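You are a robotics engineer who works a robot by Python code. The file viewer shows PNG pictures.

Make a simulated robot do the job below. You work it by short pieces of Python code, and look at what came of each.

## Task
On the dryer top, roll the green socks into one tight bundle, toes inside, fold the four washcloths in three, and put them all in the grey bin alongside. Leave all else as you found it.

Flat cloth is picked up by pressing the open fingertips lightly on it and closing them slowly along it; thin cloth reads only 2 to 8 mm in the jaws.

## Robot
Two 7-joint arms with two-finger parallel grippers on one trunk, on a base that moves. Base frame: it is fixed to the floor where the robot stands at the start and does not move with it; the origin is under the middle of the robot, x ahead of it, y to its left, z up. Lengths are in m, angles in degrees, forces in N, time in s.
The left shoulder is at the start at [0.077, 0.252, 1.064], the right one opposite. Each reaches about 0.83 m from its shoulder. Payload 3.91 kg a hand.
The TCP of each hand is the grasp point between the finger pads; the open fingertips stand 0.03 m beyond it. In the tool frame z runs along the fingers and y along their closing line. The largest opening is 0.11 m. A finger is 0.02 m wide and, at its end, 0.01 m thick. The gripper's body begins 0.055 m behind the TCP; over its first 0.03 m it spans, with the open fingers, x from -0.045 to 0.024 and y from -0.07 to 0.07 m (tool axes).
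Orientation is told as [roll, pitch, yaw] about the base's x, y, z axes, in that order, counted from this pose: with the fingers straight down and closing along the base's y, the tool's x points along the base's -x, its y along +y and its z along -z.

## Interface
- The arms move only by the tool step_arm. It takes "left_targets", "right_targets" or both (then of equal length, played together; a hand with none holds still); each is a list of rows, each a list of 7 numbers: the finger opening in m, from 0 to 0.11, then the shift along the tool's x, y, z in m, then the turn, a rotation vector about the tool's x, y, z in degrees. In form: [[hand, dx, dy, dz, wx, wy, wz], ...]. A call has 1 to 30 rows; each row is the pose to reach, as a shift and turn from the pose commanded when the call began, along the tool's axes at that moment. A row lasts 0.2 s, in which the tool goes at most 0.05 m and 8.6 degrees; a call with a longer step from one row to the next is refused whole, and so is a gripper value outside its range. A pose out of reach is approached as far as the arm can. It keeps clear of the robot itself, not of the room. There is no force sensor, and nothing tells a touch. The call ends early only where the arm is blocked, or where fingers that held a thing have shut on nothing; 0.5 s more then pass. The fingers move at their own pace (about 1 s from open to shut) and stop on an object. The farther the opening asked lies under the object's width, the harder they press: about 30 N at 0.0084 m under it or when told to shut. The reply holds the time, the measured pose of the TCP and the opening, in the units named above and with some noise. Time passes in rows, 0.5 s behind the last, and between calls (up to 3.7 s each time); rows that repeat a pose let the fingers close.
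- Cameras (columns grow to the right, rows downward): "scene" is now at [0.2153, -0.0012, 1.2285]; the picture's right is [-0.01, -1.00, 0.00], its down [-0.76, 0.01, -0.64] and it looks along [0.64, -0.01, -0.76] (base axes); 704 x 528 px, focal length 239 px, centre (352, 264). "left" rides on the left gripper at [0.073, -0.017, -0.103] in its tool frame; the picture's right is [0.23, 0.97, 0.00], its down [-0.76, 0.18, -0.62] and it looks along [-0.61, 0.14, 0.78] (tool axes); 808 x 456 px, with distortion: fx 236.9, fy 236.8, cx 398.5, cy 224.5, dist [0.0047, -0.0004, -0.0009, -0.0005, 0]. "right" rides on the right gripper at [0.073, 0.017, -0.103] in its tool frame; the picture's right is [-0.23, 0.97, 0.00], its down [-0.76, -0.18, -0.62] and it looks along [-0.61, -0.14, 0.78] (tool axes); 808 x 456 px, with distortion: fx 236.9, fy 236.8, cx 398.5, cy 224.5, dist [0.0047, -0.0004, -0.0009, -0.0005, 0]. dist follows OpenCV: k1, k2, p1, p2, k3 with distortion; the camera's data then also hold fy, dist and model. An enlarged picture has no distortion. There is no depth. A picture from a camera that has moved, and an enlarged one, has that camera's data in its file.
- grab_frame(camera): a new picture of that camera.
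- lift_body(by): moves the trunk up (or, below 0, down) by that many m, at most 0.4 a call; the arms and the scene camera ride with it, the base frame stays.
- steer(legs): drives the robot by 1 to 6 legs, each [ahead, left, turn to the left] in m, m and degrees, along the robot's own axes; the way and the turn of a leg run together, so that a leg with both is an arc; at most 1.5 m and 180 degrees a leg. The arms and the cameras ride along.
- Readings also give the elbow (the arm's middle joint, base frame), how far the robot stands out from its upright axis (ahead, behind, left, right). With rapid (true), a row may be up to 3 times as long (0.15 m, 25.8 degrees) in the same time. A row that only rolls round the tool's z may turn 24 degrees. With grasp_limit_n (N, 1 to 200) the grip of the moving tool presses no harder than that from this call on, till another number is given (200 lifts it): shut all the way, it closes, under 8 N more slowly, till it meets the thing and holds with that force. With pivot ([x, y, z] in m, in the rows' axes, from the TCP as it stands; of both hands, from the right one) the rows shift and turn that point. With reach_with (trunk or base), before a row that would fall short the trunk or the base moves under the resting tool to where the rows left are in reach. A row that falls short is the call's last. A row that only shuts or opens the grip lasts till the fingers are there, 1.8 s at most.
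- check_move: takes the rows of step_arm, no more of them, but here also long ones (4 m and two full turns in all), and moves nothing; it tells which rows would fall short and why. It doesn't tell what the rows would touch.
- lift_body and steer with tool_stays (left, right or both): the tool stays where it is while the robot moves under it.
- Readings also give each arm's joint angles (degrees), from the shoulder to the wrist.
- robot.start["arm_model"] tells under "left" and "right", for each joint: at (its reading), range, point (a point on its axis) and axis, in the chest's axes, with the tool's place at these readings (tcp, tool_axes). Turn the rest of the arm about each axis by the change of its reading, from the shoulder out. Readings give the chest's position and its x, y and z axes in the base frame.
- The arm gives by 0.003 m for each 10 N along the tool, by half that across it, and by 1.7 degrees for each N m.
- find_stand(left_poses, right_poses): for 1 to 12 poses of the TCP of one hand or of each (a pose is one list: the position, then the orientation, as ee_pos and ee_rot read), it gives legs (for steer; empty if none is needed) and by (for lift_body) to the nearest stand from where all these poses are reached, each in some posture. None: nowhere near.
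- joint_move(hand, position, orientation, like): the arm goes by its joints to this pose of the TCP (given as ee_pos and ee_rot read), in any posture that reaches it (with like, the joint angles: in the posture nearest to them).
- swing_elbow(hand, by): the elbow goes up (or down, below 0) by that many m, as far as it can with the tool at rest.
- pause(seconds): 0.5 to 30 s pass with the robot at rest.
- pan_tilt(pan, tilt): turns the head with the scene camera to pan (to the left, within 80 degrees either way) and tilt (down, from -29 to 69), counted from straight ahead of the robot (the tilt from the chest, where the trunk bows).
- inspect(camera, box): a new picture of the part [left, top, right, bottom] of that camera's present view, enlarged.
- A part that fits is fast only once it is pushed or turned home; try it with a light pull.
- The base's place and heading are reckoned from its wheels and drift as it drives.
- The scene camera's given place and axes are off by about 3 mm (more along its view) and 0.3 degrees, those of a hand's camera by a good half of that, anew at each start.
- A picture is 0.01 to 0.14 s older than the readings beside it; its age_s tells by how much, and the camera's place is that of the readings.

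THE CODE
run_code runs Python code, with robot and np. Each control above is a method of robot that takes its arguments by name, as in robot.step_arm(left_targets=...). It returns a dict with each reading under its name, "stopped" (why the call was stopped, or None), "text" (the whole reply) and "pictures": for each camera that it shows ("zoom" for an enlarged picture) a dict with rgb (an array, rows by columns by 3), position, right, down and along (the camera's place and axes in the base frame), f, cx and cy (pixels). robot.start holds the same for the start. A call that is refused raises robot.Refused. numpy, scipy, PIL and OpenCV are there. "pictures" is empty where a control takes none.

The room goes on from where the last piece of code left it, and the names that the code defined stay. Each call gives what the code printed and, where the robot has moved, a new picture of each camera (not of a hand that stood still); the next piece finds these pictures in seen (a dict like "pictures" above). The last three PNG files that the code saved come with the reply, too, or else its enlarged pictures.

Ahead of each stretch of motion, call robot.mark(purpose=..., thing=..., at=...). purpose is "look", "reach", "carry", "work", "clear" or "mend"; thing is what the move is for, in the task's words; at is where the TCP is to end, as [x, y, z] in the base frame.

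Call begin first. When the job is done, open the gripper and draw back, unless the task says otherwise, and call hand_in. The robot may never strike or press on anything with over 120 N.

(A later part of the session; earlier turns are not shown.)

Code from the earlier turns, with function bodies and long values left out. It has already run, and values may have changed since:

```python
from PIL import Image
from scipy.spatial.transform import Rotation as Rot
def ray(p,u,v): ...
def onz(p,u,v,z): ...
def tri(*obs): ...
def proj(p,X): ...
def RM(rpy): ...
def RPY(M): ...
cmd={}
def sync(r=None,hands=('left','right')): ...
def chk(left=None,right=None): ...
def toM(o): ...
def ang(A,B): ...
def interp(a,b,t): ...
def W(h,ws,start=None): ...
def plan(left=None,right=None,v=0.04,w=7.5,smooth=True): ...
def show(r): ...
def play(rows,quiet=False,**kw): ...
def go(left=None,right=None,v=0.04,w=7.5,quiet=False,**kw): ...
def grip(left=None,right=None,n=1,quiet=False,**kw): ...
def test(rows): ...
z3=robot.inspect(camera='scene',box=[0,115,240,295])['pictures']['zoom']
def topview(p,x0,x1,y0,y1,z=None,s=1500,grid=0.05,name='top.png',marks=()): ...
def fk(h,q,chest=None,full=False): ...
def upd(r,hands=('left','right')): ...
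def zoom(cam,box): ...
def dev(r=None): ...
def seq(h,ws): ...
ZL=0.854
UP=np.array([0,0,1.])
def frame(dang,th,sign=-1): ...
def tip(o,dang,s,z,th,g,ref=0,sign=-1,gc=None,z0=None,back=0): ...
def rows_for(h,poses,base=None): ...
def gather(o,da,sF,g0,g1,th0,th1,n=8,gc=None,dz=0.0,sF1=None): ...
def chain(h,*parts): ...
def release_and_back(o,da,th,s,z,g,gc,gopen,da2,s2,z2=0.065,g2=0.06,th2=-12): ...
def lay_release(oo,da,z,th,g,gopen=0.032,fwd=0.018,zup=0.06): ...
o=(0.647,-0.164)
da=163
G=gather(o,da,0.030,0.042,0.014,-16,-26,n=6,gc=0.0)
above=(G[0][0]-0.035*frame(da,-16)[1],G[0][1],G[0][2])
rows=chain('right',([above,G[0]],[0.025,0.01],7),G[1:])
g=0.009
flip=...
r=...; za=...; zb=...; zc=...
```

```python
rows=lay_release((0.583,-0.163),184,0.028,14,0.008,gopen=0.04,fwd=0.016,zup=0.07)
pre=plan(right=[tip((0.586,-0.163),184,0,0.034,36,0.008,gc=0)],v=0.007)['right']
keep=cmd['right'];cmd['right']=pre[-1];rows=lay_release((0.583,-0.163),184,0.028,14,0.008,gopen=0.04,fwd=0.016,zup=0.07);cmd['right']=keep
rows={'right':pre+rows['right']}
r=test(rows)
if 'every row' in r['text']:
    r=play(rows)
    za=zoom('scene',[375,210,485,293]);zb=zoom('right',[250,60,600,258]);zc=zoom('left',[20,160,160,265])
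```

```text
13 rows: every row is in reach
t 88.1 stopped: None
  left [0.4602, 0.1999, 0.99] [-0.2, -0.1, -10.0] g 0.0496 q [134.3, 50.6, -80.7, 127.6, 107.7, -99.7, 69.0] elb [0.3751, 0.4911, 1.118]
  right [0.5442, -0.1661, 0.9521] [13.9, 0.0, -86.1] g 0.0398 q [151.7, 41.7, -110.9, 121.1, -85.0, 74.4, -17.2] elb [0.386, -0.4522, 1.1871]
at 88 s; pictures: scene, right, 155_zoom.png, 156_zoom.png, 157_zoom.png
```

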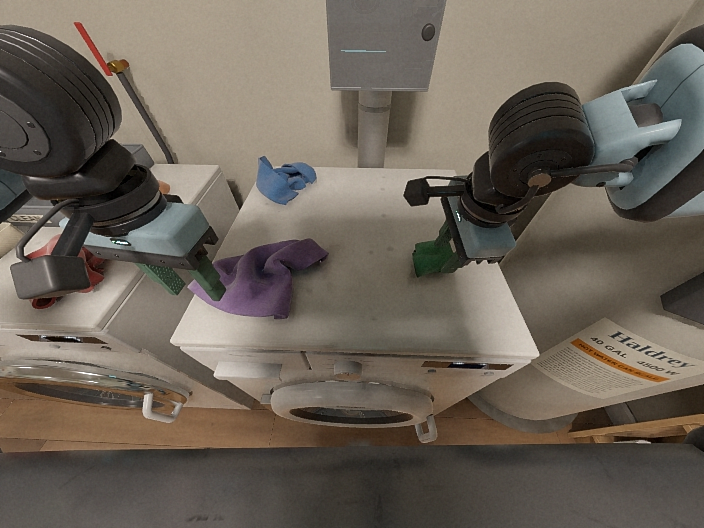

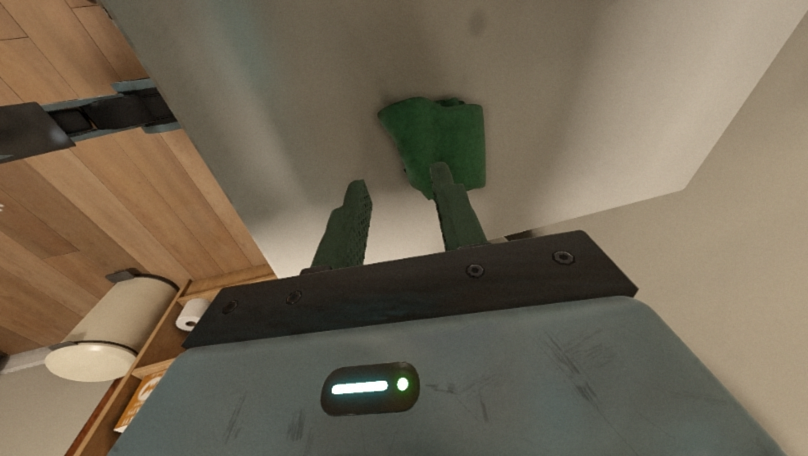

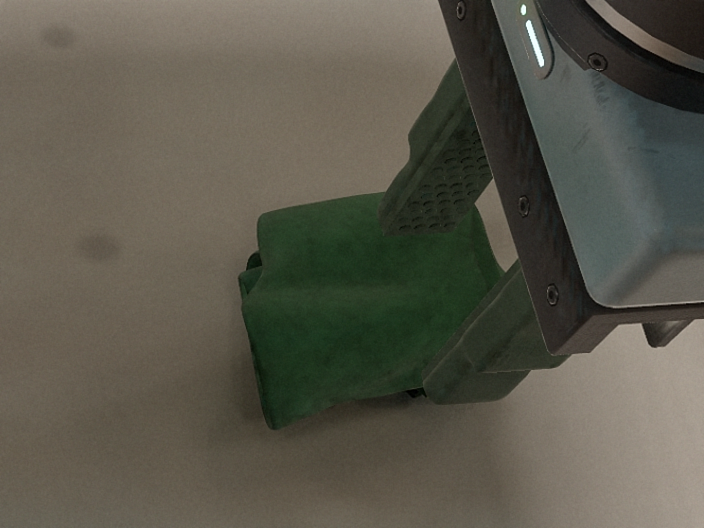

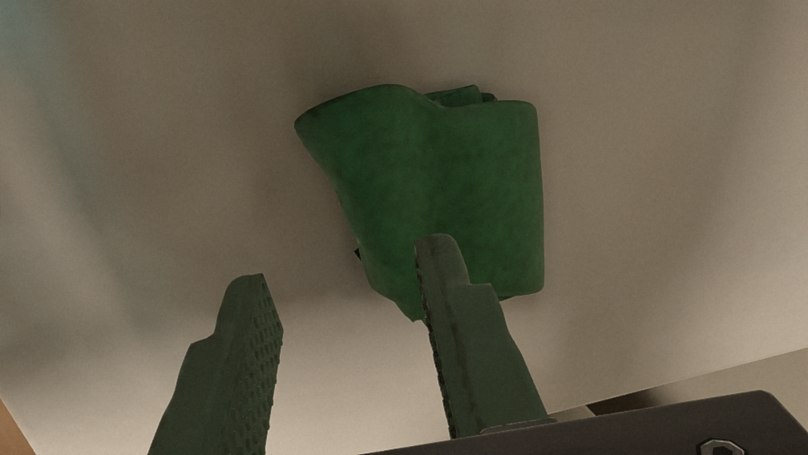

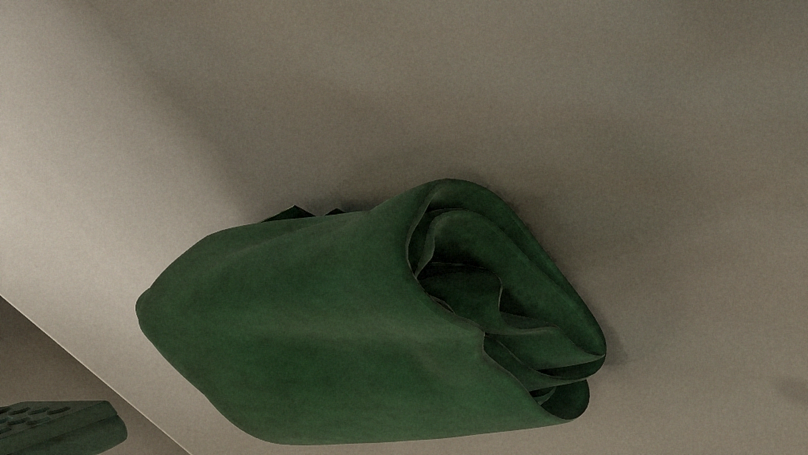

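```python
print('bundle',tri((za,272,428),(zb,296,124),(zc,435,182)),tri((za,260,215),(zb,536,103),(zc,570,418)),[onz(zb,u,v,0.885) for u,v in((543,290),(415,320))])
zl=zoom('left',[590,170,808,400])
Image.fromarray(z3['rgb']).save('z3.png')
zp=zoom('scene',[180,225,340,345])
```

```text
bundle (array([ 0.5529, -0.1306,  0.8696]), [0.0032808254320234277, 0.0025370615228033277, 0.0021818615781387454]) (array([ 0.6308, -0.139 ,  0.8792]), [0.002911343191293055, 0.0022276818440600207, 0.001714696936680044]) [array([ 0.6346, -0.2086,  0.885 ]), array([ 0.5819, -0.2063,  0.885 ])]
at 88 s; pictures: z3.png
```

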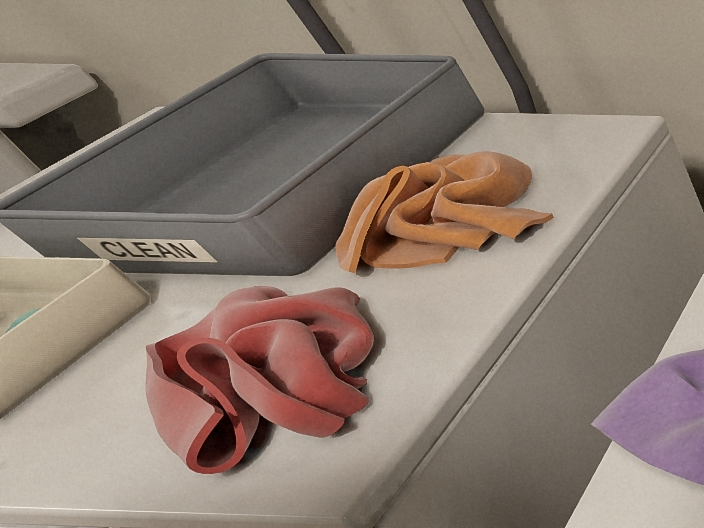

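View /workdir/runs/start0

```text
135M	/workdir/runs/start0
688K	/workdir/runs/start0/all.png
4.0K	/workdir/runs/start0/now.json
86M	/workdir/runs/start0/pics
4.0K	/workdir/runs/start0/pics/000_left.json
572K	/workdir/runs/start0/pics/000_left.png
4.0K	/workdir/runs/start0/pics/000_right.json
496K	/workdir/runs/start0/pics/000_right.png
4.0K	/workdir/runs/start0/pics/000_scene.json
564K	/workdir/runs/start0/pics/000_scene.png
4.0K	/workdir/runs/start0/pics/001_left.json
576K	/workdir/runs/start0/pics/001_left.png
4.0K	/workdir/runs/start0/pics/001_right.json
492K	/workdir/runs/start0/pics/001_right.png
4.0K	/workdir/runs/start0/pics/001_scene.json
564K	/workdir/runs/start0/pics/001_scene.png
4.0K	/workdir/runs/start0/pics/002_zoom.json
536K	/workdir/runs/start0/pics/002_zoom.png
4.0K	/workdir/runs/start0/pics/003_zoom.json
544K	/workdir/runs/start0/pics/003_zoom.png
4.0K	/workdir/runs/start0/pics/004_zoom.json
580K	/workdir/runs/start0/pics/004_zoom.png
4.0K	/workdir/runs/start0/pics/005_zoom.json
460K	/workdir/runs/start0/pics/005_zoom.png
4.0K	/workdir/runs/start0/pics/010_left.json
576K	/workdir/runs/start0/pics/010_left.png
4.0K	/workdir/runs/start0/pics/010_right.json
496K	/workdir/runs/start0/pics/010_right.png
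4.0K	/workdir/runs/start0/pics/010_scene.json
564K	/workdir/runs/start0/pics/010_scene.png
4.0K	/workdir/runs/start0/pics/012_left.json
572K	/workdir/runs/start0/pics/012_left.png
4.0K	/workdir/runs/start0/pics/012_right.json
492K	/workdir/runs/start0/pics/012_right.png
4.0K	/workdir/runs/start0/pics/012_scene.json
560K	/workdir/runs/start0/pics/012_scene.png
4.0K	/workdir/runs/start0/pics/013_zoom.json
504K	/workdir/runs/start0/pics/013_zoom.png
4.0K	/workdir/runs/start0/pics/014_zoom.json
516K	/workdir/runs/start0/pics/014_zoom.png
4.0K	/workdir/runs/start0/pics/015_zoom.json
548K	/workdir/runs/start0/pics/015_zoom.png
4.0K	/workdir/runs/start0/pics/021_left.json
572K	/workdir/runs/start0/pics/021_left.png
4.0K	/workdir/runs/start0/pics/021_right.json
492K	/workdir/runs/start0/pics/021_right.png
4.0K	/workdir/runs/start0/pics/021_scene.json
560K	/workdir/runs/start0/pics/021_scene.png
4.0K	/workdir/runs/start0/pics/022_zoom.json
548K	/workdir/runs/start0/pics/022_zoom.png
4.0K	/workdir/runs/start0/pics/024_left.json
572K	/workdir/runs/start0/pics/024_left.png
4.0K	/workdir/runs/start0/pics/024_right.json
484K	/workdir/runs/start0/pics/024_right.png
4.0K	/workdir/runs/start0/pics/024_scene.json
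556K	/workdir/runs/start0/pics/024_scene.png
4.0K	/workdir/runs/start0/pics/025_zoom.json
500K	/workdir/runs/start0/pics/025_zoom.png
4.0K	/workdir/runs/start0/pics/026_zoom.json
440K	/workdir/runs/start0/pics/026_zoom.png
4.0K	/workdir/runs/start0/pics/027_zoom.json
532K	/workdir/runs/start0/pics/027_zoom.png
4.0K	/workdir/runs/start0/pics/030_left.json
548K	/workdir/runs/start0/pics/030_left.png
4.0K	/workdir/runs/start0/pics/030_right.json
456K	/workdir/runs/start0/pics/030_right.png
4.0K	/workdir/runs/start0/pics/030_scene.json
572K	/workdir/runs/start0/pics/030_scene.png
4.0K	/workdir/runs/start0/pics/032_left.json
544K	/workdir/runs/start0/pics/032_left.png
4.0K	/workdir/runs/start0/pics/032_right.json
452K	/workdir/runs/start0/pics/032_right.png
4.0K	/workdir/runs/start0/pics/032_scene.json
568K	/workdir/runs/start0/pics/032_scene.png
4.0K	/workdir/runs/start0/pics/034_left.json
548K	/workdir/runs/start0/pics/034_left.png
4.0K	/workdir/runs/start0/pics/034_right.json
448K	/workdir/runs/start0/pics/034_right.png
4.0K	/workdir/runs/start0/pics/034_scene.json
568K	/workdir/runs/start0/pics/034_scene.png
4.0K	/workdir/runs/start0/pics/037_zoom.json
512K	/workdir/runs/start0/pics/037_zoom.png
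4.0K	/workdir/runs/start0/pics/038_zoom.json
444K	/workdir/runs/start0/pics/038_zoom.png
4.0K	/workdir/runs/start0/pics/039_zoom.json
532K	/workdir/runs/start0/pics/039_zoom.png
4.0K	/workdir/runs/start0/pics/040_left.json
548K	/workdir/runs/start0/pics/040_left.png
4.0K	/workdir/runs/start0/pics/040_right.json
456K	/workdir/runs/start0/pics/040_right.png
4.0K	/workdir/runs/start0/pics/040_scene.json
568K	/workdir/runs/start0/pics/040_scene.png
4.0K	/workdir/runs/start0/pics/043_zoom.json
444K	/workdir/runs/start0/pics/043_zoom.png
4.0K	/workdir/runs/start0/pics/044_zoom.json
528K	/workdir/runs/start0/pics/044_zoom.png
4.0K	/workdir/runs/start0/pics/045_left.json
548K	/workdir/runs/start0/pics/045_left.png
4.0K	/workdir/runs/start0/pics/045_right.json
452K	/workdir/runs/start0/pics/045_right.png
4.0K	/workdir/runs/start0/pics/045_scene.json
564K	/workdir/runs/start0/pics/045_scene.png
4.0K	/workdir/runs/start0/pics/047_zoom.json
444K	/workdir/runs/start0/pics/047_zoom.png
4.0K	/workdir/runs/start0/pics/050_zoom.json
500K	/workdir/runs/start0/pics/050_zoom.png
4.0K	/workdir/runs/start0/pics/051_zoom.json
452K	/workdir/runs/start0/pics/051_zoom.png
4.0K	/workdir/runs/start0/pics/052_left.json
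568K	/workdir/runs/start0/pics/052_left.png
4.0K	/workdir/runs/start0/pics/052_right.json
456K	/workdir/runs/start0/pics/052_right.png
4.0K	/workdir/runs/start0/pics/052_scene.json
564K	/workdir/runs/start0/pics/052_scene.png
4.0K	/workdir/runs/start0/pics/053_zoom.json
540K	/workdir/runs/start0/pics/053_zoom.png
4.0K	/workdir/runs/start0/pics/055_left.json
568K	/workdir/runs/start0/pics/055_left.png
4.0K	/workdir/runs/start0/pics/055_right.json
460K	/workdir/runs/start0/pics/055_right.png
4.0K	/workdir/runs/start0/pics/055_scene.json
564K	/workdir/runs/start0/pics/055_scene.png
4.0K	/workdir/runs/start0/pics/061_left.json
572K	/workdir/runs/start0/pics/061_left.png
4.0K	/workdir/runs/start0/pics/061_right.json
460K	/workdir/runs/start0/pics/061_right.png
4.0K	/workdir/runs/start0/pics/061_scene.json
564K	/workdir/runs/start0/pics/061_scene.png
4.0K	/workdir/runs/start0/pics/063_zoom.json
512K	/workdir/runs/start0/pics/063_zoom.png
4.0K	/workdir/runs/start0/pics/064_zoom.json
452K	/workdir/runs/start0/pics/064_zoom.png
4.0K	/workdir/runs/start0/pics/065_left.json
568K	/workdir/runs/start0/pics/065_left.png
4.0K	/workdir/runs/start0/pics/065_right.json
468K	/workdir/runs/start0/pics/065_right.png
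4.0K	/workdir/runs/start0/pics/065_scene.json
564K	/workdir/runs/start0/pics/065_scene.png
4.0K	/workdir/runs/start0/pics/067_zoom.json
508K	/workdir/runs/start0/pics/067_zoom.png
4.0K	/workdir/runs/start0/pics/068_zoom.json
444K	/workdir/runs/start0/pics/068_zoom.png
4.0K	/workdir/runs/start0/pics/069_left.json
568K	/workdir/runs/start0/pics/069_left.png
4.0K	/workdir/runs/start0/pics/069_right.json
472K	/workdir/runs/start0/pics/069_right.png
4.0K	/workdir/runs/start0/pics/069_scene.json
564K	/workdir/runs/start0/pics/069_scene.png
4.0K	/workdir/runs/start0/pics/071_zoom.json
516K	/workdir/runs/start0/pics/071_zoom.png
4.0K	/workdir/runs/start0/pics/072_zoom.json
440K	/workdir/runs/start0/pics/072_zoom.png
4.0K	/workdir/runs/start0/pics/073_left.json
572K	/workdir/runs/start0/pics/073_left.png
4.0K	/workdir/runs/start0/pics/073_right.json
444K	/workdir/runs/start0/pics/073_right.png
4.0K	/workdir/runs/start0/pics/073_scene.json
560K	/workdir/runs/start0/pics/073_scene.png
4.0K	/workdir/runs/start0/pics/077_zoom.json
504K	/workdir/runs/start0/pics/077_zoom.png
4.0K	/workdir/runs/start0/pics/078_zoom.json
452K	/workdir/runs/start0/pics/078_zoom.png
4.0K	/workdir/runs/start0/pics/079_left.json
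568K	/workdir/runs/start0/pics/079_left.png
4.0K	/workdir/runs/start0/pics/079_right.json
468K	/workdir/runs/start0/pics/079_right.png
4.0K	/workdir/runs/start0/pics/079_scene.json
564K	/workdir/runs/start0/pics/079_scene.png
4.0K	/workdir/runs/start0/pics/082_zoom.json
516K	/workdir/runs/start0/pics/082_zoom.png
4.0K	/workdir/runs/start0/pics/083_zoom.json
448K	/workdir/runs/start0/pics/083_zoom.png
4.0K	/workdir/runs/start0/pics/084_left.json
572K	/workdir/runs/start0/pics/084_left.png
4.0K	/workdir/runs/start0/pics/084_right.json
484K	/workdir/runs/start0/pics/084_right.png
4.0K	/workdir/runs/start0/pics/084_scene.json
564K	/workdir/runs/start0/pics/084_scene.png
4.0K	/workdir/runs/start0/pics/087_left.json
568K	/workdir/runs/start0/pics/087_left.png
4.0K	/workdir/runs/start0/pics/087_right.json
472K	/workdir/runs/start0/pics/087_right.png
4.0K	/workdir/runs/start0/pics/087_scene.json
564K	/workdir/runs/start0/pics/087_scene.png
4.0K	/workdir/runs/start0/pics/088_zoom.json
508K	/workdir/runs/start0/pics/088_zoom.png
4.0K	/workdir/runs/start0/pics/089_zoom.json
436K	/workdir/runs/start0/pics/089_zoom.png
4.0K	/workdir/runs/start0/pics/092_zoom.json
440K	/workdir/runs/start0/pics/092_zoom.png
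4.0K	/workdir/runs/start0/pics/093_zoom.json
544K	/workdir/runs/start0/pics/093_zoom.png
4.0K	/workdir/runs/start0/pics/094_left.json
568K	/workdir/runs/start0/pics/094_left.png
4.0K	/workdir/runs/start0/pics/094_right.json
440K	/workdir/runs/start0/pics/094_right.png
4.0K	/workdir/runs/start0/pics/094_scene.json
560K	/workdir/runs/start0/pics/094_scene.png
4.0K	/workdir/runs/start0/pics/096_zoom.json
496K	/workdir/runs/start0/pics/096_zoom.png
4.0K	/workdir/runs/start0/pics/097_zoom.json
448K	/workdir/runs/start0/pics/097_zoom.png
4.0K	/workdir/runs/start0/pics/098_left.json
564K	/workdir/runs/start0/pics/098_left.png
4.0K	/workdir/runs/start0/pics/098_right.json
464K	/workdir/runs/start0/pics/098_right.png
4.0K	/workdir/runs/start0/pics/098_scene.json
564K	/workdir/runs/start0/pics/098_scene.png
4.0K	/workdir/runs/start0/pics/100_zoom.json
436K	/workdir/runs/start0/pics/100_zoom.png
4.0K	/workdir/runs/start0/pics/102_zoom.json
500K	/workdir/runs/start0/pics/102_zoom.png
4.0K	/workdir/runs/start0/pics/103_zoom.json
440K	/workdir/runs/start0/pics/103_zoom.png
4.0K	/workdir/runs/start0/pics/104_left.json
568K	/workdir/runs/start0/pics/104_left.png
4.0K	/workdir/runs/start0/pics/104_right.json
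456K	/workdir/runs/start0/pics/104_right.png
4.0K	/workdir/runs/start0/pics/104_scene.json
564K	/workdir/runs/start0/pics/104_scene.png
4.0K	/workdir/runs/start0/pics/106_zoom.json
432K	/workdir/runs/start0/pics/106_zoom.png
4.0K	/workdir/runs/start0/pics/107_zoom.json
548K	/workdir/runs/start0/pics/107_zoom.png
4.0K	/workdir/runs/start0/pics/108_left.json
568K	/workdir/runs/start0/pics/108_left.png
4.0K	/workdir/runs/start0/pics/108_right.json
440K	/workdir/runs/start0/pics/108_right.png
4.0K	/workdir/runs/start0/pics/108_scene.json
556K	/workdir/runs/start0/pics/108_scene.png
4.0K	/workdir/runs/start0/pics/110_zoom.json
496K	/workdir/runs/start0/pics/110_zoom.png
4.0K	/workdir/runs/start0/pics/111_zoom.json
448K	/workdir/runs/start0/pics/111_zoom.png
4.0K	/workdir/runs/start0/pics/112_left.json
568K	/workdir/runs/start0/pics/112_left.png
4.0K	/workdir/runs/start0/pics/112_right.json
464K	/workdir/runs/start0/pics/112_right.png
4.0K	/workdir/runs/start0/pics/112_scene.json
564K	/workdir/runs/start0/pics/112_scene.png
4.0K	/workdir/runs/start0/pics/113_zoom.json
536K	/workdir/runs/start0/pics/113_zoom.png
4.0K	/workdir/runs/start0/pics/115_zoom.json
432K	/workdir/runs/start0/pics/115_zoom.png
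4.0K	/workdir/runs/start0/pics/117_zoom.json
500K	/workdir/runs/start0/pics/117_zoom.png
4.0K	/workdir/runs/start0/pics/118_zoom.json
444K	/workdir/runs/start0/pics/118_zoom.png
4.0K	/workdir/runs/start0/pics/119_left.json
568K	/workdir/runs/start0/pics/119_left.png
4.0K	/workdir/runs/start0/pics/119_right.json
448K	/workdir/runs/start0/pics/119_right.png
4.0K	/workdir/runs/start0/pics/119_scene.json
564K	/workdir/runs/start0/pics/119_scene.png
4.0K	/workdir/runs/start0/pics/121_zoom.json
440K	/workdir/runs/start0/pics/121_zoom.png
4.0K	/workdir/runs/start0/pics/122_zoom.json
548K	/workdir/runs/start0/pics/122_zoom.png
4.0K	/workdir/runs/start0/pics/123_left.json
572K	/workdir/runs/start0/pics/123_left.png
4.0K	/workdir/runs/start0/pics/123_right.json
440K	/workdir/runs/start0/pics/123_right.png
4.0K	/workdir/runs/start0/pics/123_scene.json
560K	/workdir/runs/start0/pics/123_scene.png
4.0K	/workdir/runs/start0/pics/125_zoom.json
492K	/workdir/runs/start0/pics/125_zoom.png
4.0K	/workdir/runs/start0/pics/126_zoom.json
444K	/workdir/runs/start0/pics/126_zoom.png
4.0K	/workdir/runs/start0/pics/127_zoom.json
540K	/workdir/runs/start0/pics/127_zoom.png
4.0K	/workdir/runs/start0/pics/128_left.json
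572K	/workdir/runs/start0/pics/128_left.png
4.0K	/workdir/runs/start0/pics/128_right.json
480K	/workdir/runs/start0/pics/128_right.png
4.0K	/workdir/runs/start0/pics/128_scene.json
564K	/workdir/runs/start0/pics/128_scene.png
4.0K	/workdir/runs/start0/pics/130_zoom.json
436K	/workdir/runs/start0/pics/130_zoom.png
4.0K	/workdir/runs/start0/pics/132_zoom.json
492K	/workdir/runs/start0/pics/132_zoom.png
4.0K	/workdir/runs/start0/pics/133_zoom.json
448K	/workdir/runs/start0/pics/133_zoom.png
4.0K	/workdir/runs/start0/pics/134_zoom.json
536K	/workdir/runs/start0/pics/134_zoom.png
4.0K	/workdir/runs/start0/pics/135_left.json
564K	/workdir/runs/start0/pics/135_left.png
4.0K	/workdir/runs/start0/pics/135_right.json
452K	/workdir/runs/start0/pics/135_right.png
4.0K	/workdir/runs/start0/pics/135_scene.json
560K	/workdir/runs/start0/pics/135_scene.png
4.0K	/workdir/runs/start0/pics/138_zoom.json
440K	/workdir/runs/start0/pics/138_zoom.png
4.0K	/workdir/runs/start0/pics/139_zoom.json
544K	/workdir/runs/start0/pics/139_zoom.png
4.0K	/workdir/runs/start0/pics/140_left.json
568K	/workdir/runs/start0/pics/140_left.png
4.0K	/workdir/runs/start0/pics/140_right.json
436K	/workdir/runs/start0/pics/140_right.png
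4.0K	/workdir/runs/start0/pics/140_scene.json
560K	/workdir/runs/start0/pics/140_scene.png
4.0K	/workdir/runs/start0/pics/142_zoom.json
500K	/workdir/runs/start0/pics/142_zoom.png
4.0K	/workdir/runs/start0/pics/143_zoom.json
440K	/workdir/runs/start0/pics/143_zoom.png
4.0K	/workdir/runs/start0/pics/144_zoom.json
540K	/workdir/runs/start0/pics/144_zoom.png
4.0K	/workdir/runs/start0/pics/145_left.json
568K	/workdir/runs/start0/pics/145_left.png
4.0K	/workdir/runs/start0/pics/145_right.json
464K	/workdir/runs/start0/pics/145_right.png
4.0K	/workdir/runs/start0/pics/145_scene.json
560K	/workdir/runs/start0/pics/145_scene.png
4.0K	/workdir/runs/start0/pics/149_zoom.json
512K	/workdir/runs/start0/pics/149_zoom.png
4.0K	/workdir/runs/start0/pics/150_zoom.json
432K	/workdir/runs/start0/pics/150_zoom.png
4.0K	/workdir/runs/start0/pics/151_zoom.json
528K	/workdir/runs/start0/pics/151_zoom.png
4.0K	/workdir/runs/start0/pics/152_left.json
564K	/workdir/runs/start0/pics/152_left.png
4.0K	/workdir/runs/start0/pics/152_right.json
436K	/workdir/runs/start0/pics/152_right.png
4.0K	/workdir/runs/start0/pics/152_scene.json
556K	/workdir/runs/start0/pics/152_scene.png
4.0K	/workdir/runs/start0/pics/155_zoom.json
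504K	/workdir/runs/start0/pics/155_zoom.png
4.0K	/workdir/runs/start0/pics/156_zoom.json
436K	/workdir/runs/start0/pics/156_zoom.png
4.0K	/workdir/runs/start0/pics/157_zoom.json
528K	/workdir/runs/start0/pics/157_zoom.png
4.0K	/workdir/runs/start0/pics/158_left.json
568K	/workdir/runs/start0/pics/158_left.png
4.0K	/workdir/runs/start0/pics/158_right.json
460K	/workdir/runs/start0/pics/158_right.png
4.0K	/workdir/runs/start0/pics/158_scene.json
564K	/workdir/runs/start0/pics/158_scene.png
4.0K	/workdir/runs/start0/pics/159_zoom.json
572K	/workdir/runs/start0/pics/159_zoom.png
4.0K	/workdir/runs/start0/pics/160_zoom.json
508K	/workdir/runs/start0/pics/160_zoom.png
0	/workdir/runs/start0/printed.txt
872K	/workdir/runs/start0/r.png
240K	/workdir/runs/start0/socks.png
360K	/workdir/runs/start0/socks2.png
516K	/workdir/runs/start0/z3.png
```

View /workdir/runs/start0/pics/159_zoom.png

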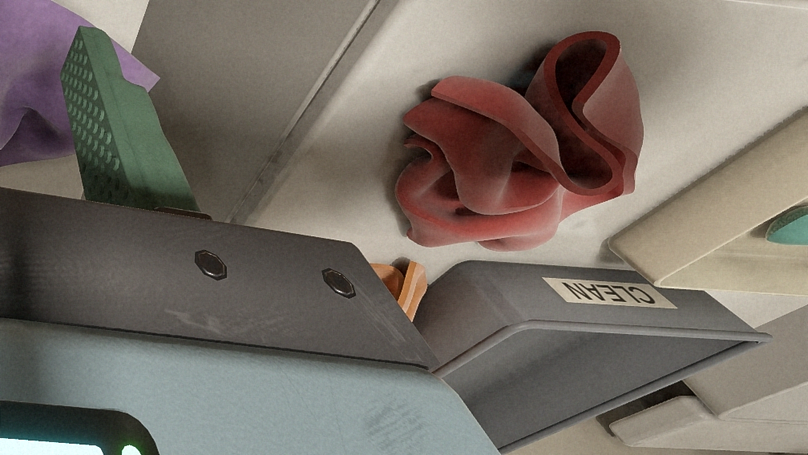

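View /workdir/runs/start0/pics/160_zoom.png

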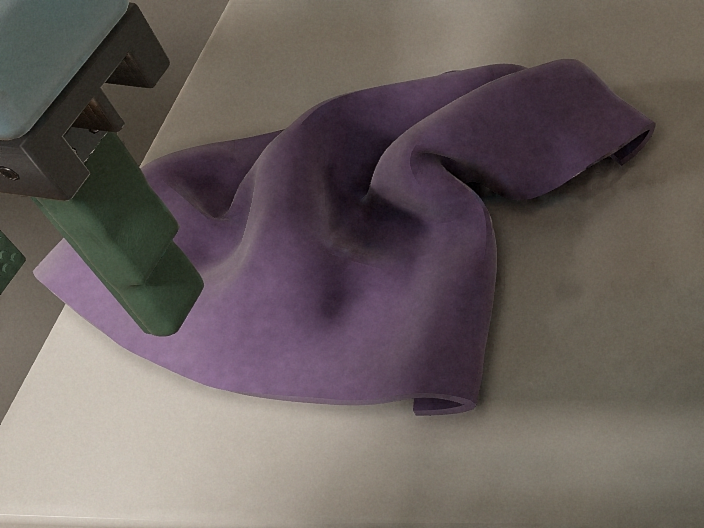

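```python
b_nr=onz(z3,298,276,0.852);b_fr=onz(z3,485,112,0.852);b_nl=onz(z3,45,256,0.852)
print('bottom',b_nr,b_fr,b_nl)
for z in(0.90,0.91,0.92,0.93): print(z,[onz(z3,u,v,z)[:2].round(3).tolist() for u,v in((243,217),(453,57),(262,55),(-8,213))])
```

```text
bottom [0.7254 0.6304 0.852 ] [1.0315 0.6171 0.852 ] [0.7583 0.8767 0.852 ]
0.9 [[0.741, 0.648], [1.062, 0.639], [1.071, 0.858], [0.751, 0.863]]
0.91 [[0.725, 0.628], [1.036, 0.62], [1.045, 0.832], [0.734, 0.837]]
0.92 [[0.709, 0.609], [1.01, 0.6], [1.019, 0.806], [0.718, 0.81]]
0.93 [[0.693, 0.589], [0.985, 0.581], [0.993, 0.78], [0.702, 0.784]]
at 88 s; pictures: none, as the robot has not moved
```

```python
print('bin rim',tri((z3,243,217),(zl,522,325)))
robot.mark(purpose='reach',thing='purple washcloth',at=[0.46,0.30,0.99])
r=upd(robot.steer(legs=[[0.004,0.10,0]]))
zp=zoom('scene',[235,225,405,352]);zl=zoom('left',[200,110,480,268])
```

```text
bin rim (array([0.718 , 0.6204, 0.914 ]), [0.0008678139561259919, 0.0008678139561259233])
t 89.8 stopped: None
  left [0.4636, 0.3022, 0.9901] [-0.1, -0.1, -10.0] g 0.0496 q [134.3, 50.6, -80.7, 127.6, 107.7, -99.7, 69.0] elb [0.378, 0.593, 1.118]
  right [0.5478, -0.0639, 0.9517] [13.9, 0.0, -86.0] g 0.0398 q [151.6, 41.7, -110.9, 121.1, -85.0, 74.4, -17.2] elb [0.39, -0.349, 1.1859]
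base [0.0767, 0.1025, -0.1] out [0.52, 0.31, 0.56, 0.52]
at 90 s; pictures: scene, right, left, 162_zoom.png, 163_zoom.png
```

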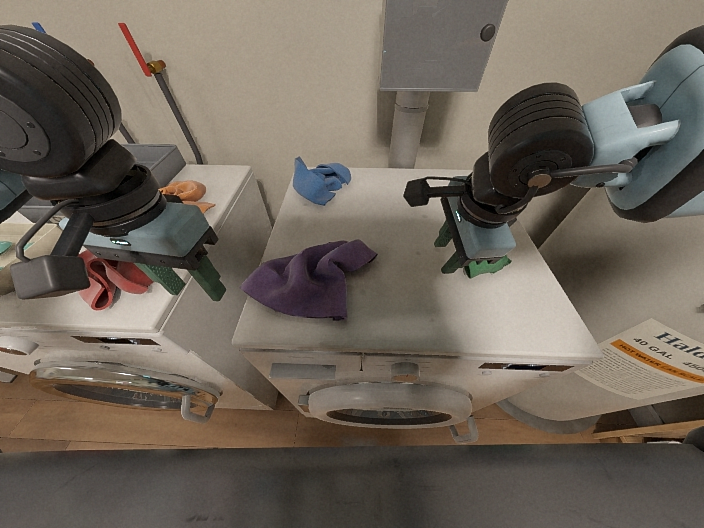

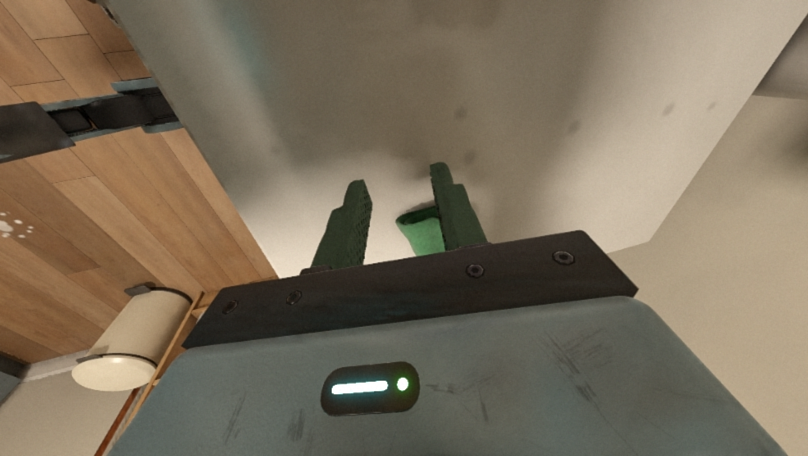

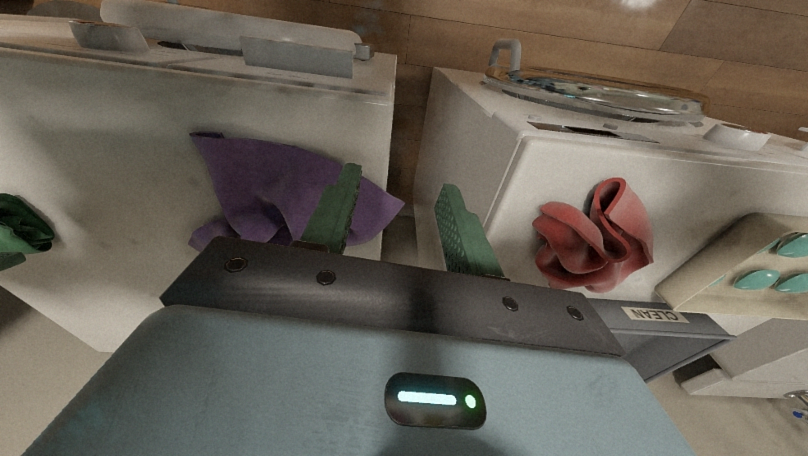

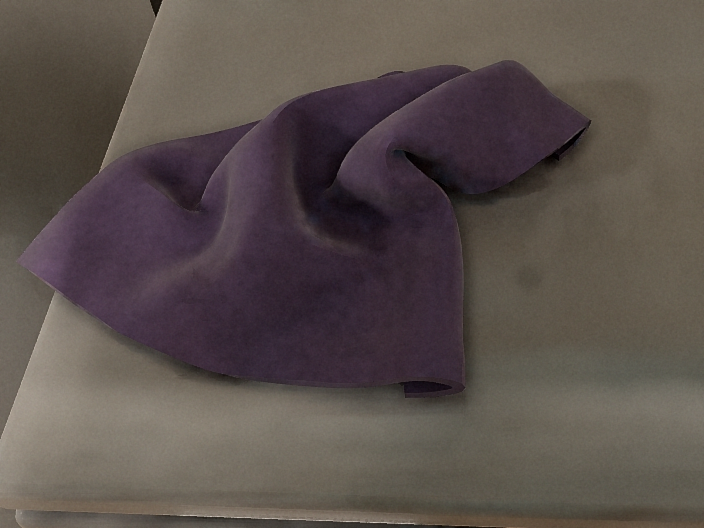

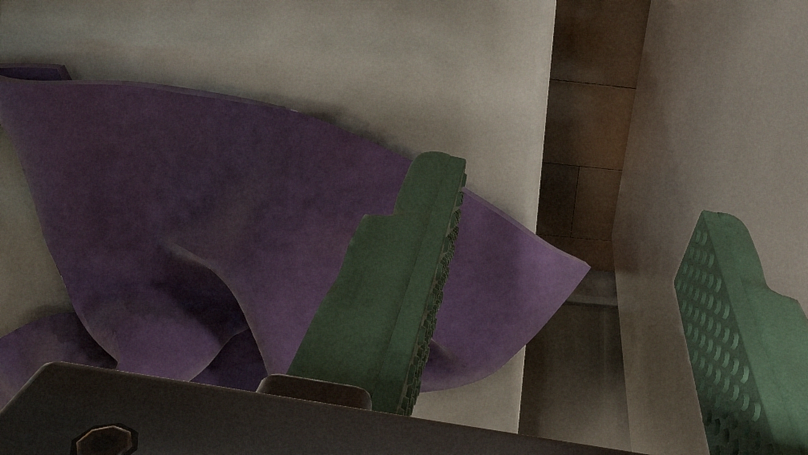

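```python
print('A',tri((zp,18,262),(zl,591,265)))
print('B',tri((zp,406,396),(zl,65,66)))
print('edge',onz(zl,537,235,0.854),onz(zl,523,360,0.854),onz(zl,555,10,0.854))
print('near edge pts',[onz(zl,u,v,0.862).round(3).tolist() for u,v in((466,188),(400,150),(300,112),(150,85),(0,80))])
print('other edge',[onz(zl,u,v,0.866).round(3).tolist() for u,v in((560,310),(523,350),(470,384))])
topview(zp,0.45,0.72,0.02,0.34,z=0.862,s=2500,name='top.png');
```

```text
A (array([0.552 , 0.3147, 0.8462]), [0.0017292366301104756, 0.001729236630110395])
B (array([0.4751, 0.131 , 0.8582]), [0.0021076340292253627, 0.0021076340292254915])
edge [0.5318 0.2915 0.854 ] [0.5987 0.2866 0.854 ] [0.4473 0.2954 0.854 ]
near edge pts [[0.508, 0.265, 0.862], [0.495, 0.242, 0.862], [0.483, 0.209, 0.862], [0.476, 0.161, 0.862], [0.477, 0.111, 0.862]]
other edge [[0.56, 0.302, 0.866], [0.582, 0.287, 0.866], [0.604, 0.263, 0.866]]
at 90 s; pictures: top.png
```

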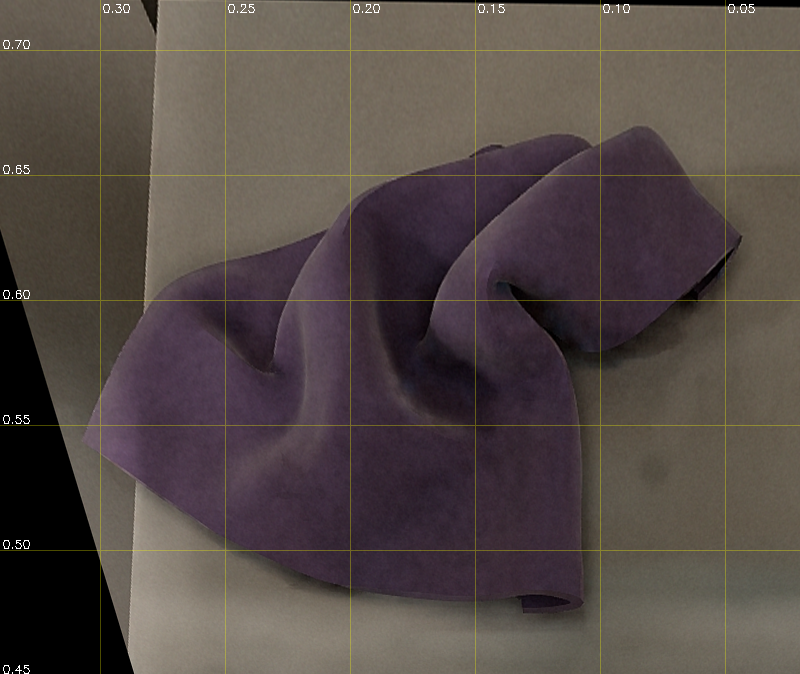

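```python
def hold(h,T,phi,th,g=0.0,yaw=0,cam=1):
    """tip centre T; phi: tilt of the fingers toward the other hand; th>0: body leans toward the robot; closing along x"""
    s=1 if h=='left' else -1;p=np.radians(phi)
    f=np.array([0,-s*np.sin(p),-np.cos(p)]);y=np.array([-s*cam,0,0.])
    M=Rot.from_euler('z',yaw,degrees=True).as_matrix()@Rot.from_euler('y',-th,degrees=True).as_matrix()@np.stack([np.cross(y,f),y,f],1)
    return (np.array(T,float)-0.03*M[:,2],M,g)
def tipof(h): return cmd[h][0]+0.03*cmd[h][1][:,2]
def both(Lp,Rp):
    n=max(len(Lp),len(Rp));return {'left':Lp+[Lp[-1]]*(n-len(Lp)),'right':Rp+[Rp[-1]]*(n-len(Rp))}
o=(0.556,0.29);dA=108
tl=lambda s,z,g,th=35,gc=None: tip(o,dA,s,z,th,g,1,sign=1,z0=ZL,gc=gc)
Lp=chain('left',([tl(0.05,0.04,0.085),tl(0.036,-0.028,0.085)],[0.04,0.025],7.5))['left']
Rp=chain('right',([hold('right',(0.56,-0.06,1.02),60,0,0.05)],0.03,7.5))['right']
rows=both(Lp,Rp)
r=test(rows)
r2=test({'left':Lp+[tl(0.012,-0.03,0.085),tl(0.001,0.005,0.004),tl(0,0.15,0.004),hold('left',(0.58,0.17,1.18),-15,45)]})
r3=test({'left':Lp+[tl(0,0.15,0.004),hold('left',(0.58,0.17,1.18),-15,45),hold('left',(0.6,0.215,1.13),30,20)],'right':Rp[-1:]*len(Lp)+[Rp[-1],Rp[-1],hold('right',(0.6,-0.015,1.13),30,20)]})
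if 'every row' in r['text']:
    robot.mark(purpose='reach',thing='corner of the purple washcloth',at=[float(x) for x in tl(0.001,0.005,0.004)[0]])
    r=play(rows);zl=zoom('left',[250,60,600,258]);zp=zoom('scene',[190,225,330,330])
```

```text
9 rows: every row is in reach
13 rows: left hand would fall short: row 13 (row 13: the arm would meet the robot's body; short by 0.046 m and 17.0 degrees; the last pose is in reach with the trunk moved by 0.05 m; with reach_with the robot looks for a place from which the rows are in reach)
12 rows: left hand would fall short: row 11, 12 (row 11: the arm would meet the robot's body; short by 0.046 m and 17.0 degrees; another posture of the arm reaches the last pose; with reach_with the robot looks for a place from which the rows are in reach)
t 92.0 stopped: None
  left [0.5507, 0.3077, 0.8745] [-35.0, -0.2, 17.9] g 0.0848 q [110.3, 65.1, -82.5, 120.2, 95.8, -56.5, 69.0] elb [0.3149, 0.6449, 1.0351]
  right [0.5609, -0.0855, 1.0352] [0.5, 60.0, -89.4] g 0.0488 q [131.4, 64.9, -90.3, 107.7, -35.5, 57.7, -59.0] elb [0.3189, -0.437, 1.092]
at 92 s; pictures: scene, right, left, 169_zoom.png, 170_zoom.png
```

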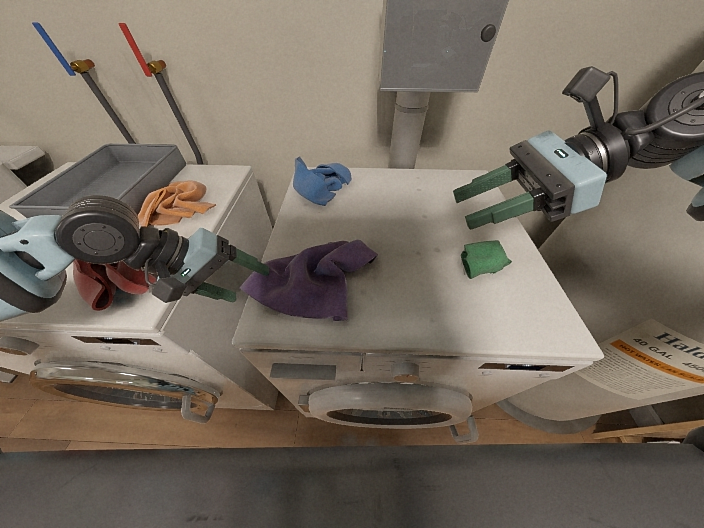

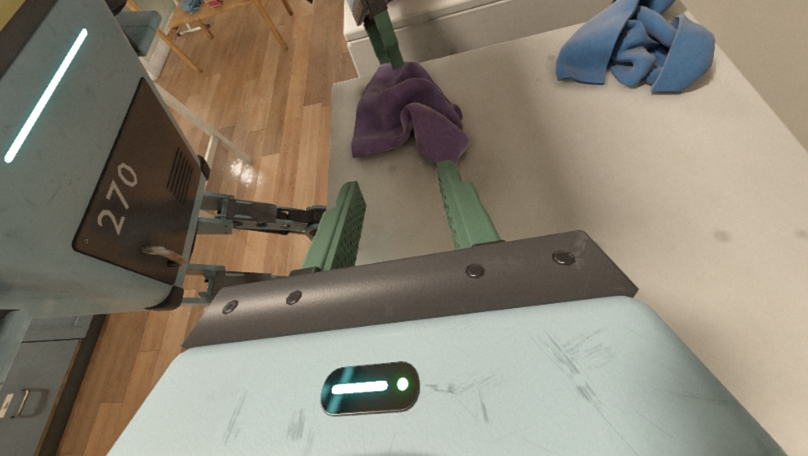

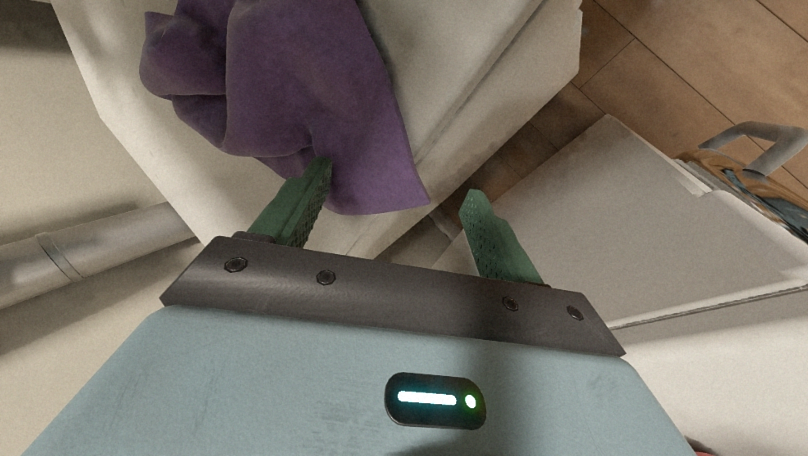

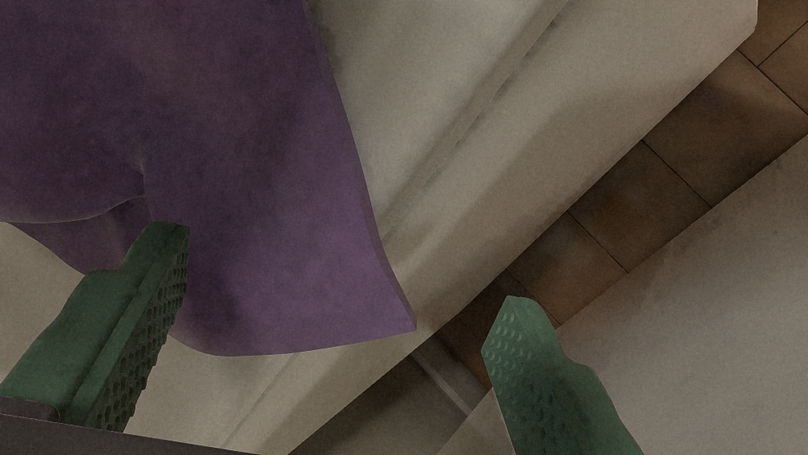

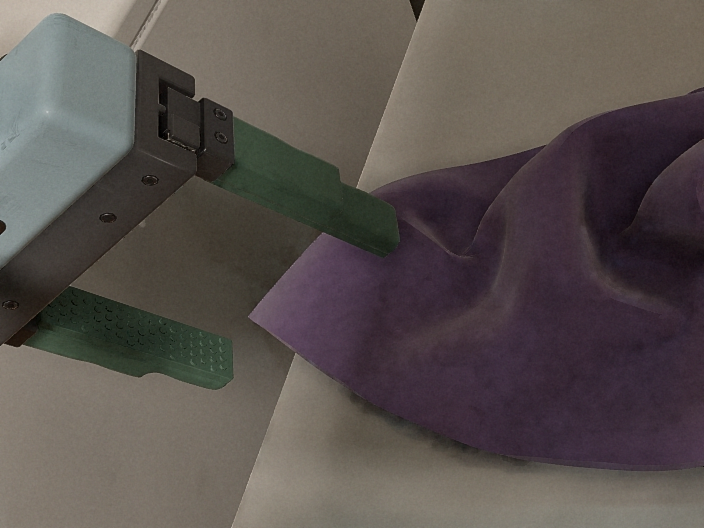

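```python
Lp=chain('left',([tl(0.013,-0.024,0.08)],0.012,7),[tl(0.010,-0.012,0.062),tl(0.007,-0.003,0.046),tl(0.003,0.003,0.03),tl(0.0,0.005,0.016),tl(0.0,0.005,0.006),tl(0.0,0.005,0.006,gc=0)])
r=play(Lp,grasp_limit_n=15);print(dev())
zl=zoom('left',[300,110,520,234])
for T,ph,th in(((0.62,0.17,1.18),-10,40),((0.65,0.17,1.18),0,45),((0.62,0.2,1.18),15,35),((0.62,0.2,1.16),30,25),((0.66,0.2,1.18),20,45)):
    print(T,ph,th);test({'left':[tl(0,0.15,0.004),hold('left',T,ph,th)]})
```

```text
t 95.8 stopped: None
  left [0.5516, 0.3043, 0.886] [-35.0, -0.2, 17.9] g 0.0028 q [110.8, 64.6, -81.0, 120.3, 96.4, -58.0, 70.0] elb [0.318, 0.643, 1.0359]
  right [0.5608, -0.0854, 1.0348] [0.4, 59.9, -89.5] g 0.0488 q [131.4, 64.9, -90.4, 107.8, -35.6, 57.8, -59.0] elb [0.3189, -0.437, 1.092]
{'left': [0.0002, 0.0003, 0.0007], 'right': [0.0008, 0.0006, -0.0002]}
(0.62, 0.17, 1.18) -10 40
2 rows: every row is in reach
(0.65, 0.17, 1.18) 0 45
2 rows: every row is in reach
(0.62, 0.2, 1.18) 15 35
2 rows: every row is in reach
(0.62, 0.2, 1.16) 30 25
2 rows: every row is in reach
(0.66, 0.2, 1.18) 20 45
2 rows: every row is in reach
at 96 s; pictures: scene, left, 173_zoom.png
```

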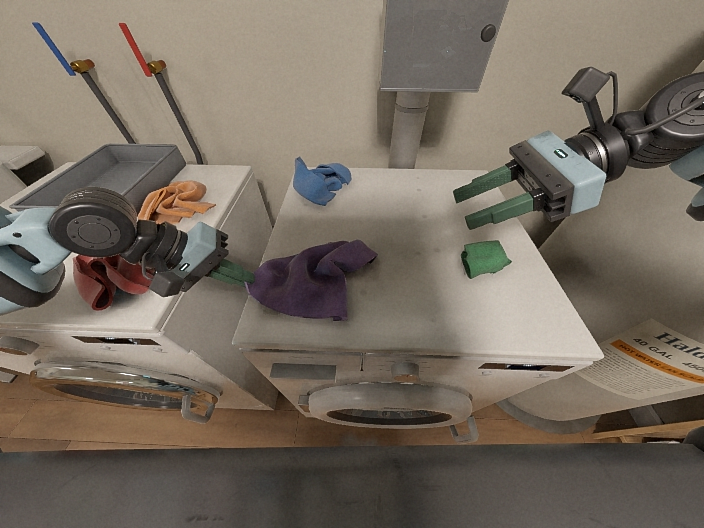

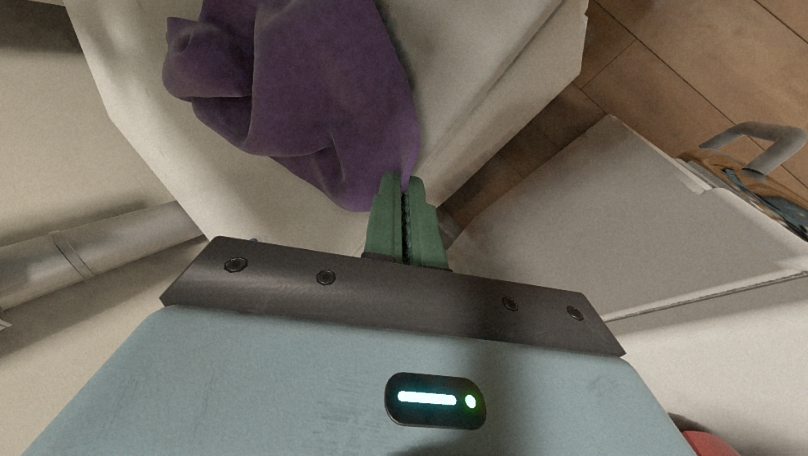

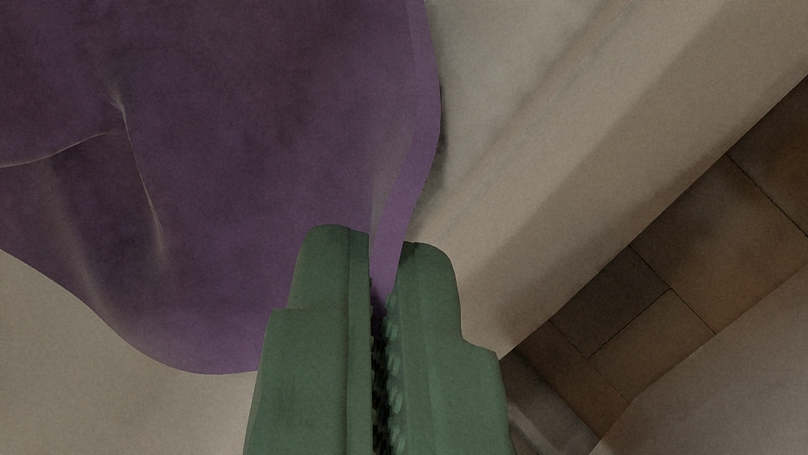

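```python
robot.mark(purpose='carry',thing='purple washcloth',at=[0.60,0.18,1.21])
rows=plan(left=[tl(-0.03,0.10,0.003,gc=0),hold('left',(0.62,0.18,1.19),0,42)],v=0.035)
r=test(rows)
if 'every row' in r['text']:
    r=play(rows)
    zp=zoom('scene',[220,0,480,270]);zr=zoom('right',[200,0,640,248])
```

```text
13 rows: every row is in reach
t 99.5 stopped: None
  left [0.6005, 0.1812, 1.2122] [-42.0, 0.1, 90.3] g 0.0032 q [148.2, 21.8, -69.3, 97.6, 76.7, -106.0, 161.4] elb [0.433, 0.4529, 1.213]
  right [0.5609, -0.0854, 1.0348] [0.4, 59.9, -89.4] g 0.0488 q [131.7, 64.8, -90.3, 107.7, -35.6, 57.9, -58.8] elb [0.3189, -0.4369, 1.0911]
at 100 s; pictures: scene, left, 182_zoom.png, 183_zoom.png
```

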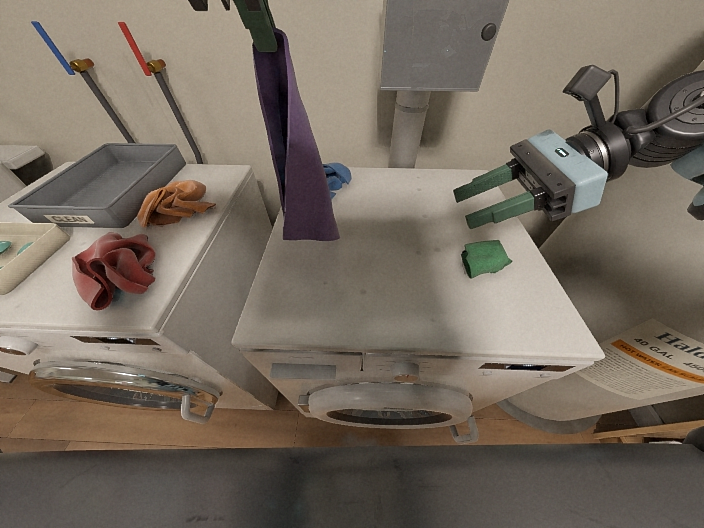

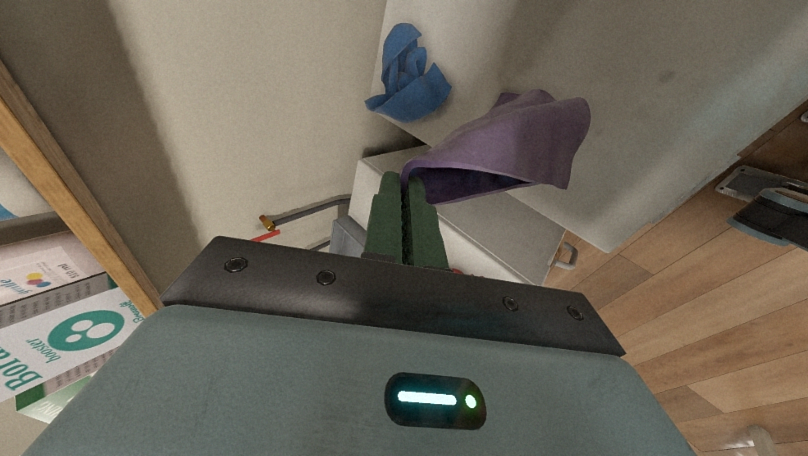

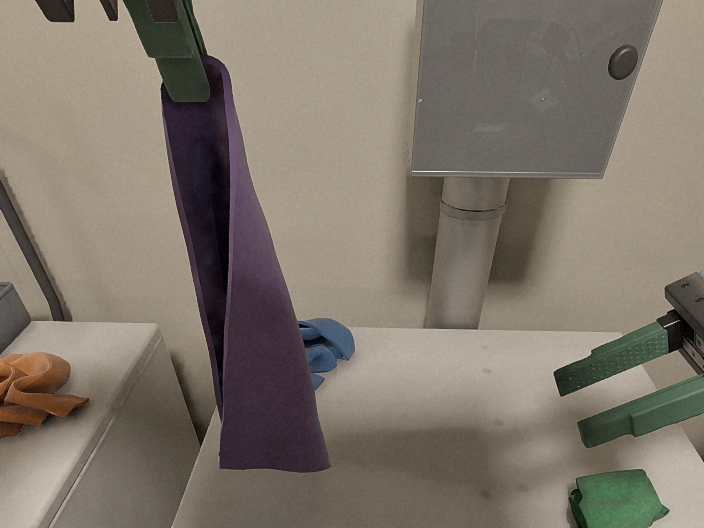

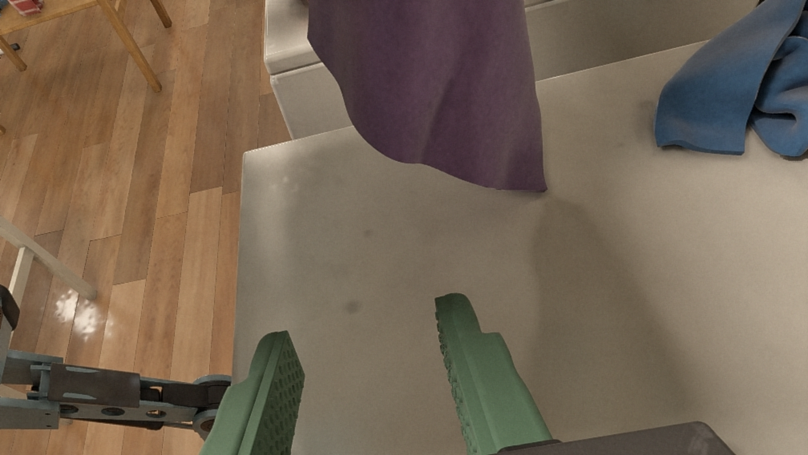

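```python
zl=zoom('left',[390,70,630,230]);zp=zoom('scene',[250,150,370,250]);zr=zoom('right',[300,0,520,124])
Lh=seen['left']
print([ (x,(lambda o,d:(o+d*(x-o[0])/d[0]).round(2))(*ray(Lh,80,190))) for x in(0.75,0.8,0.85,0.9)])
```

```text
[(0.75, array([0.75, 0.22, 1.32])), (0.8, array([0.8 , 0.25, 1.32])), (0.85, array([0.85, 0.28, 1.33])), (0.9, array([0.9 , 0.31, 1.33]))]
at 102 s; pictures: 185_zoom.png, 186_zoom.png, 187_zoom.png
```

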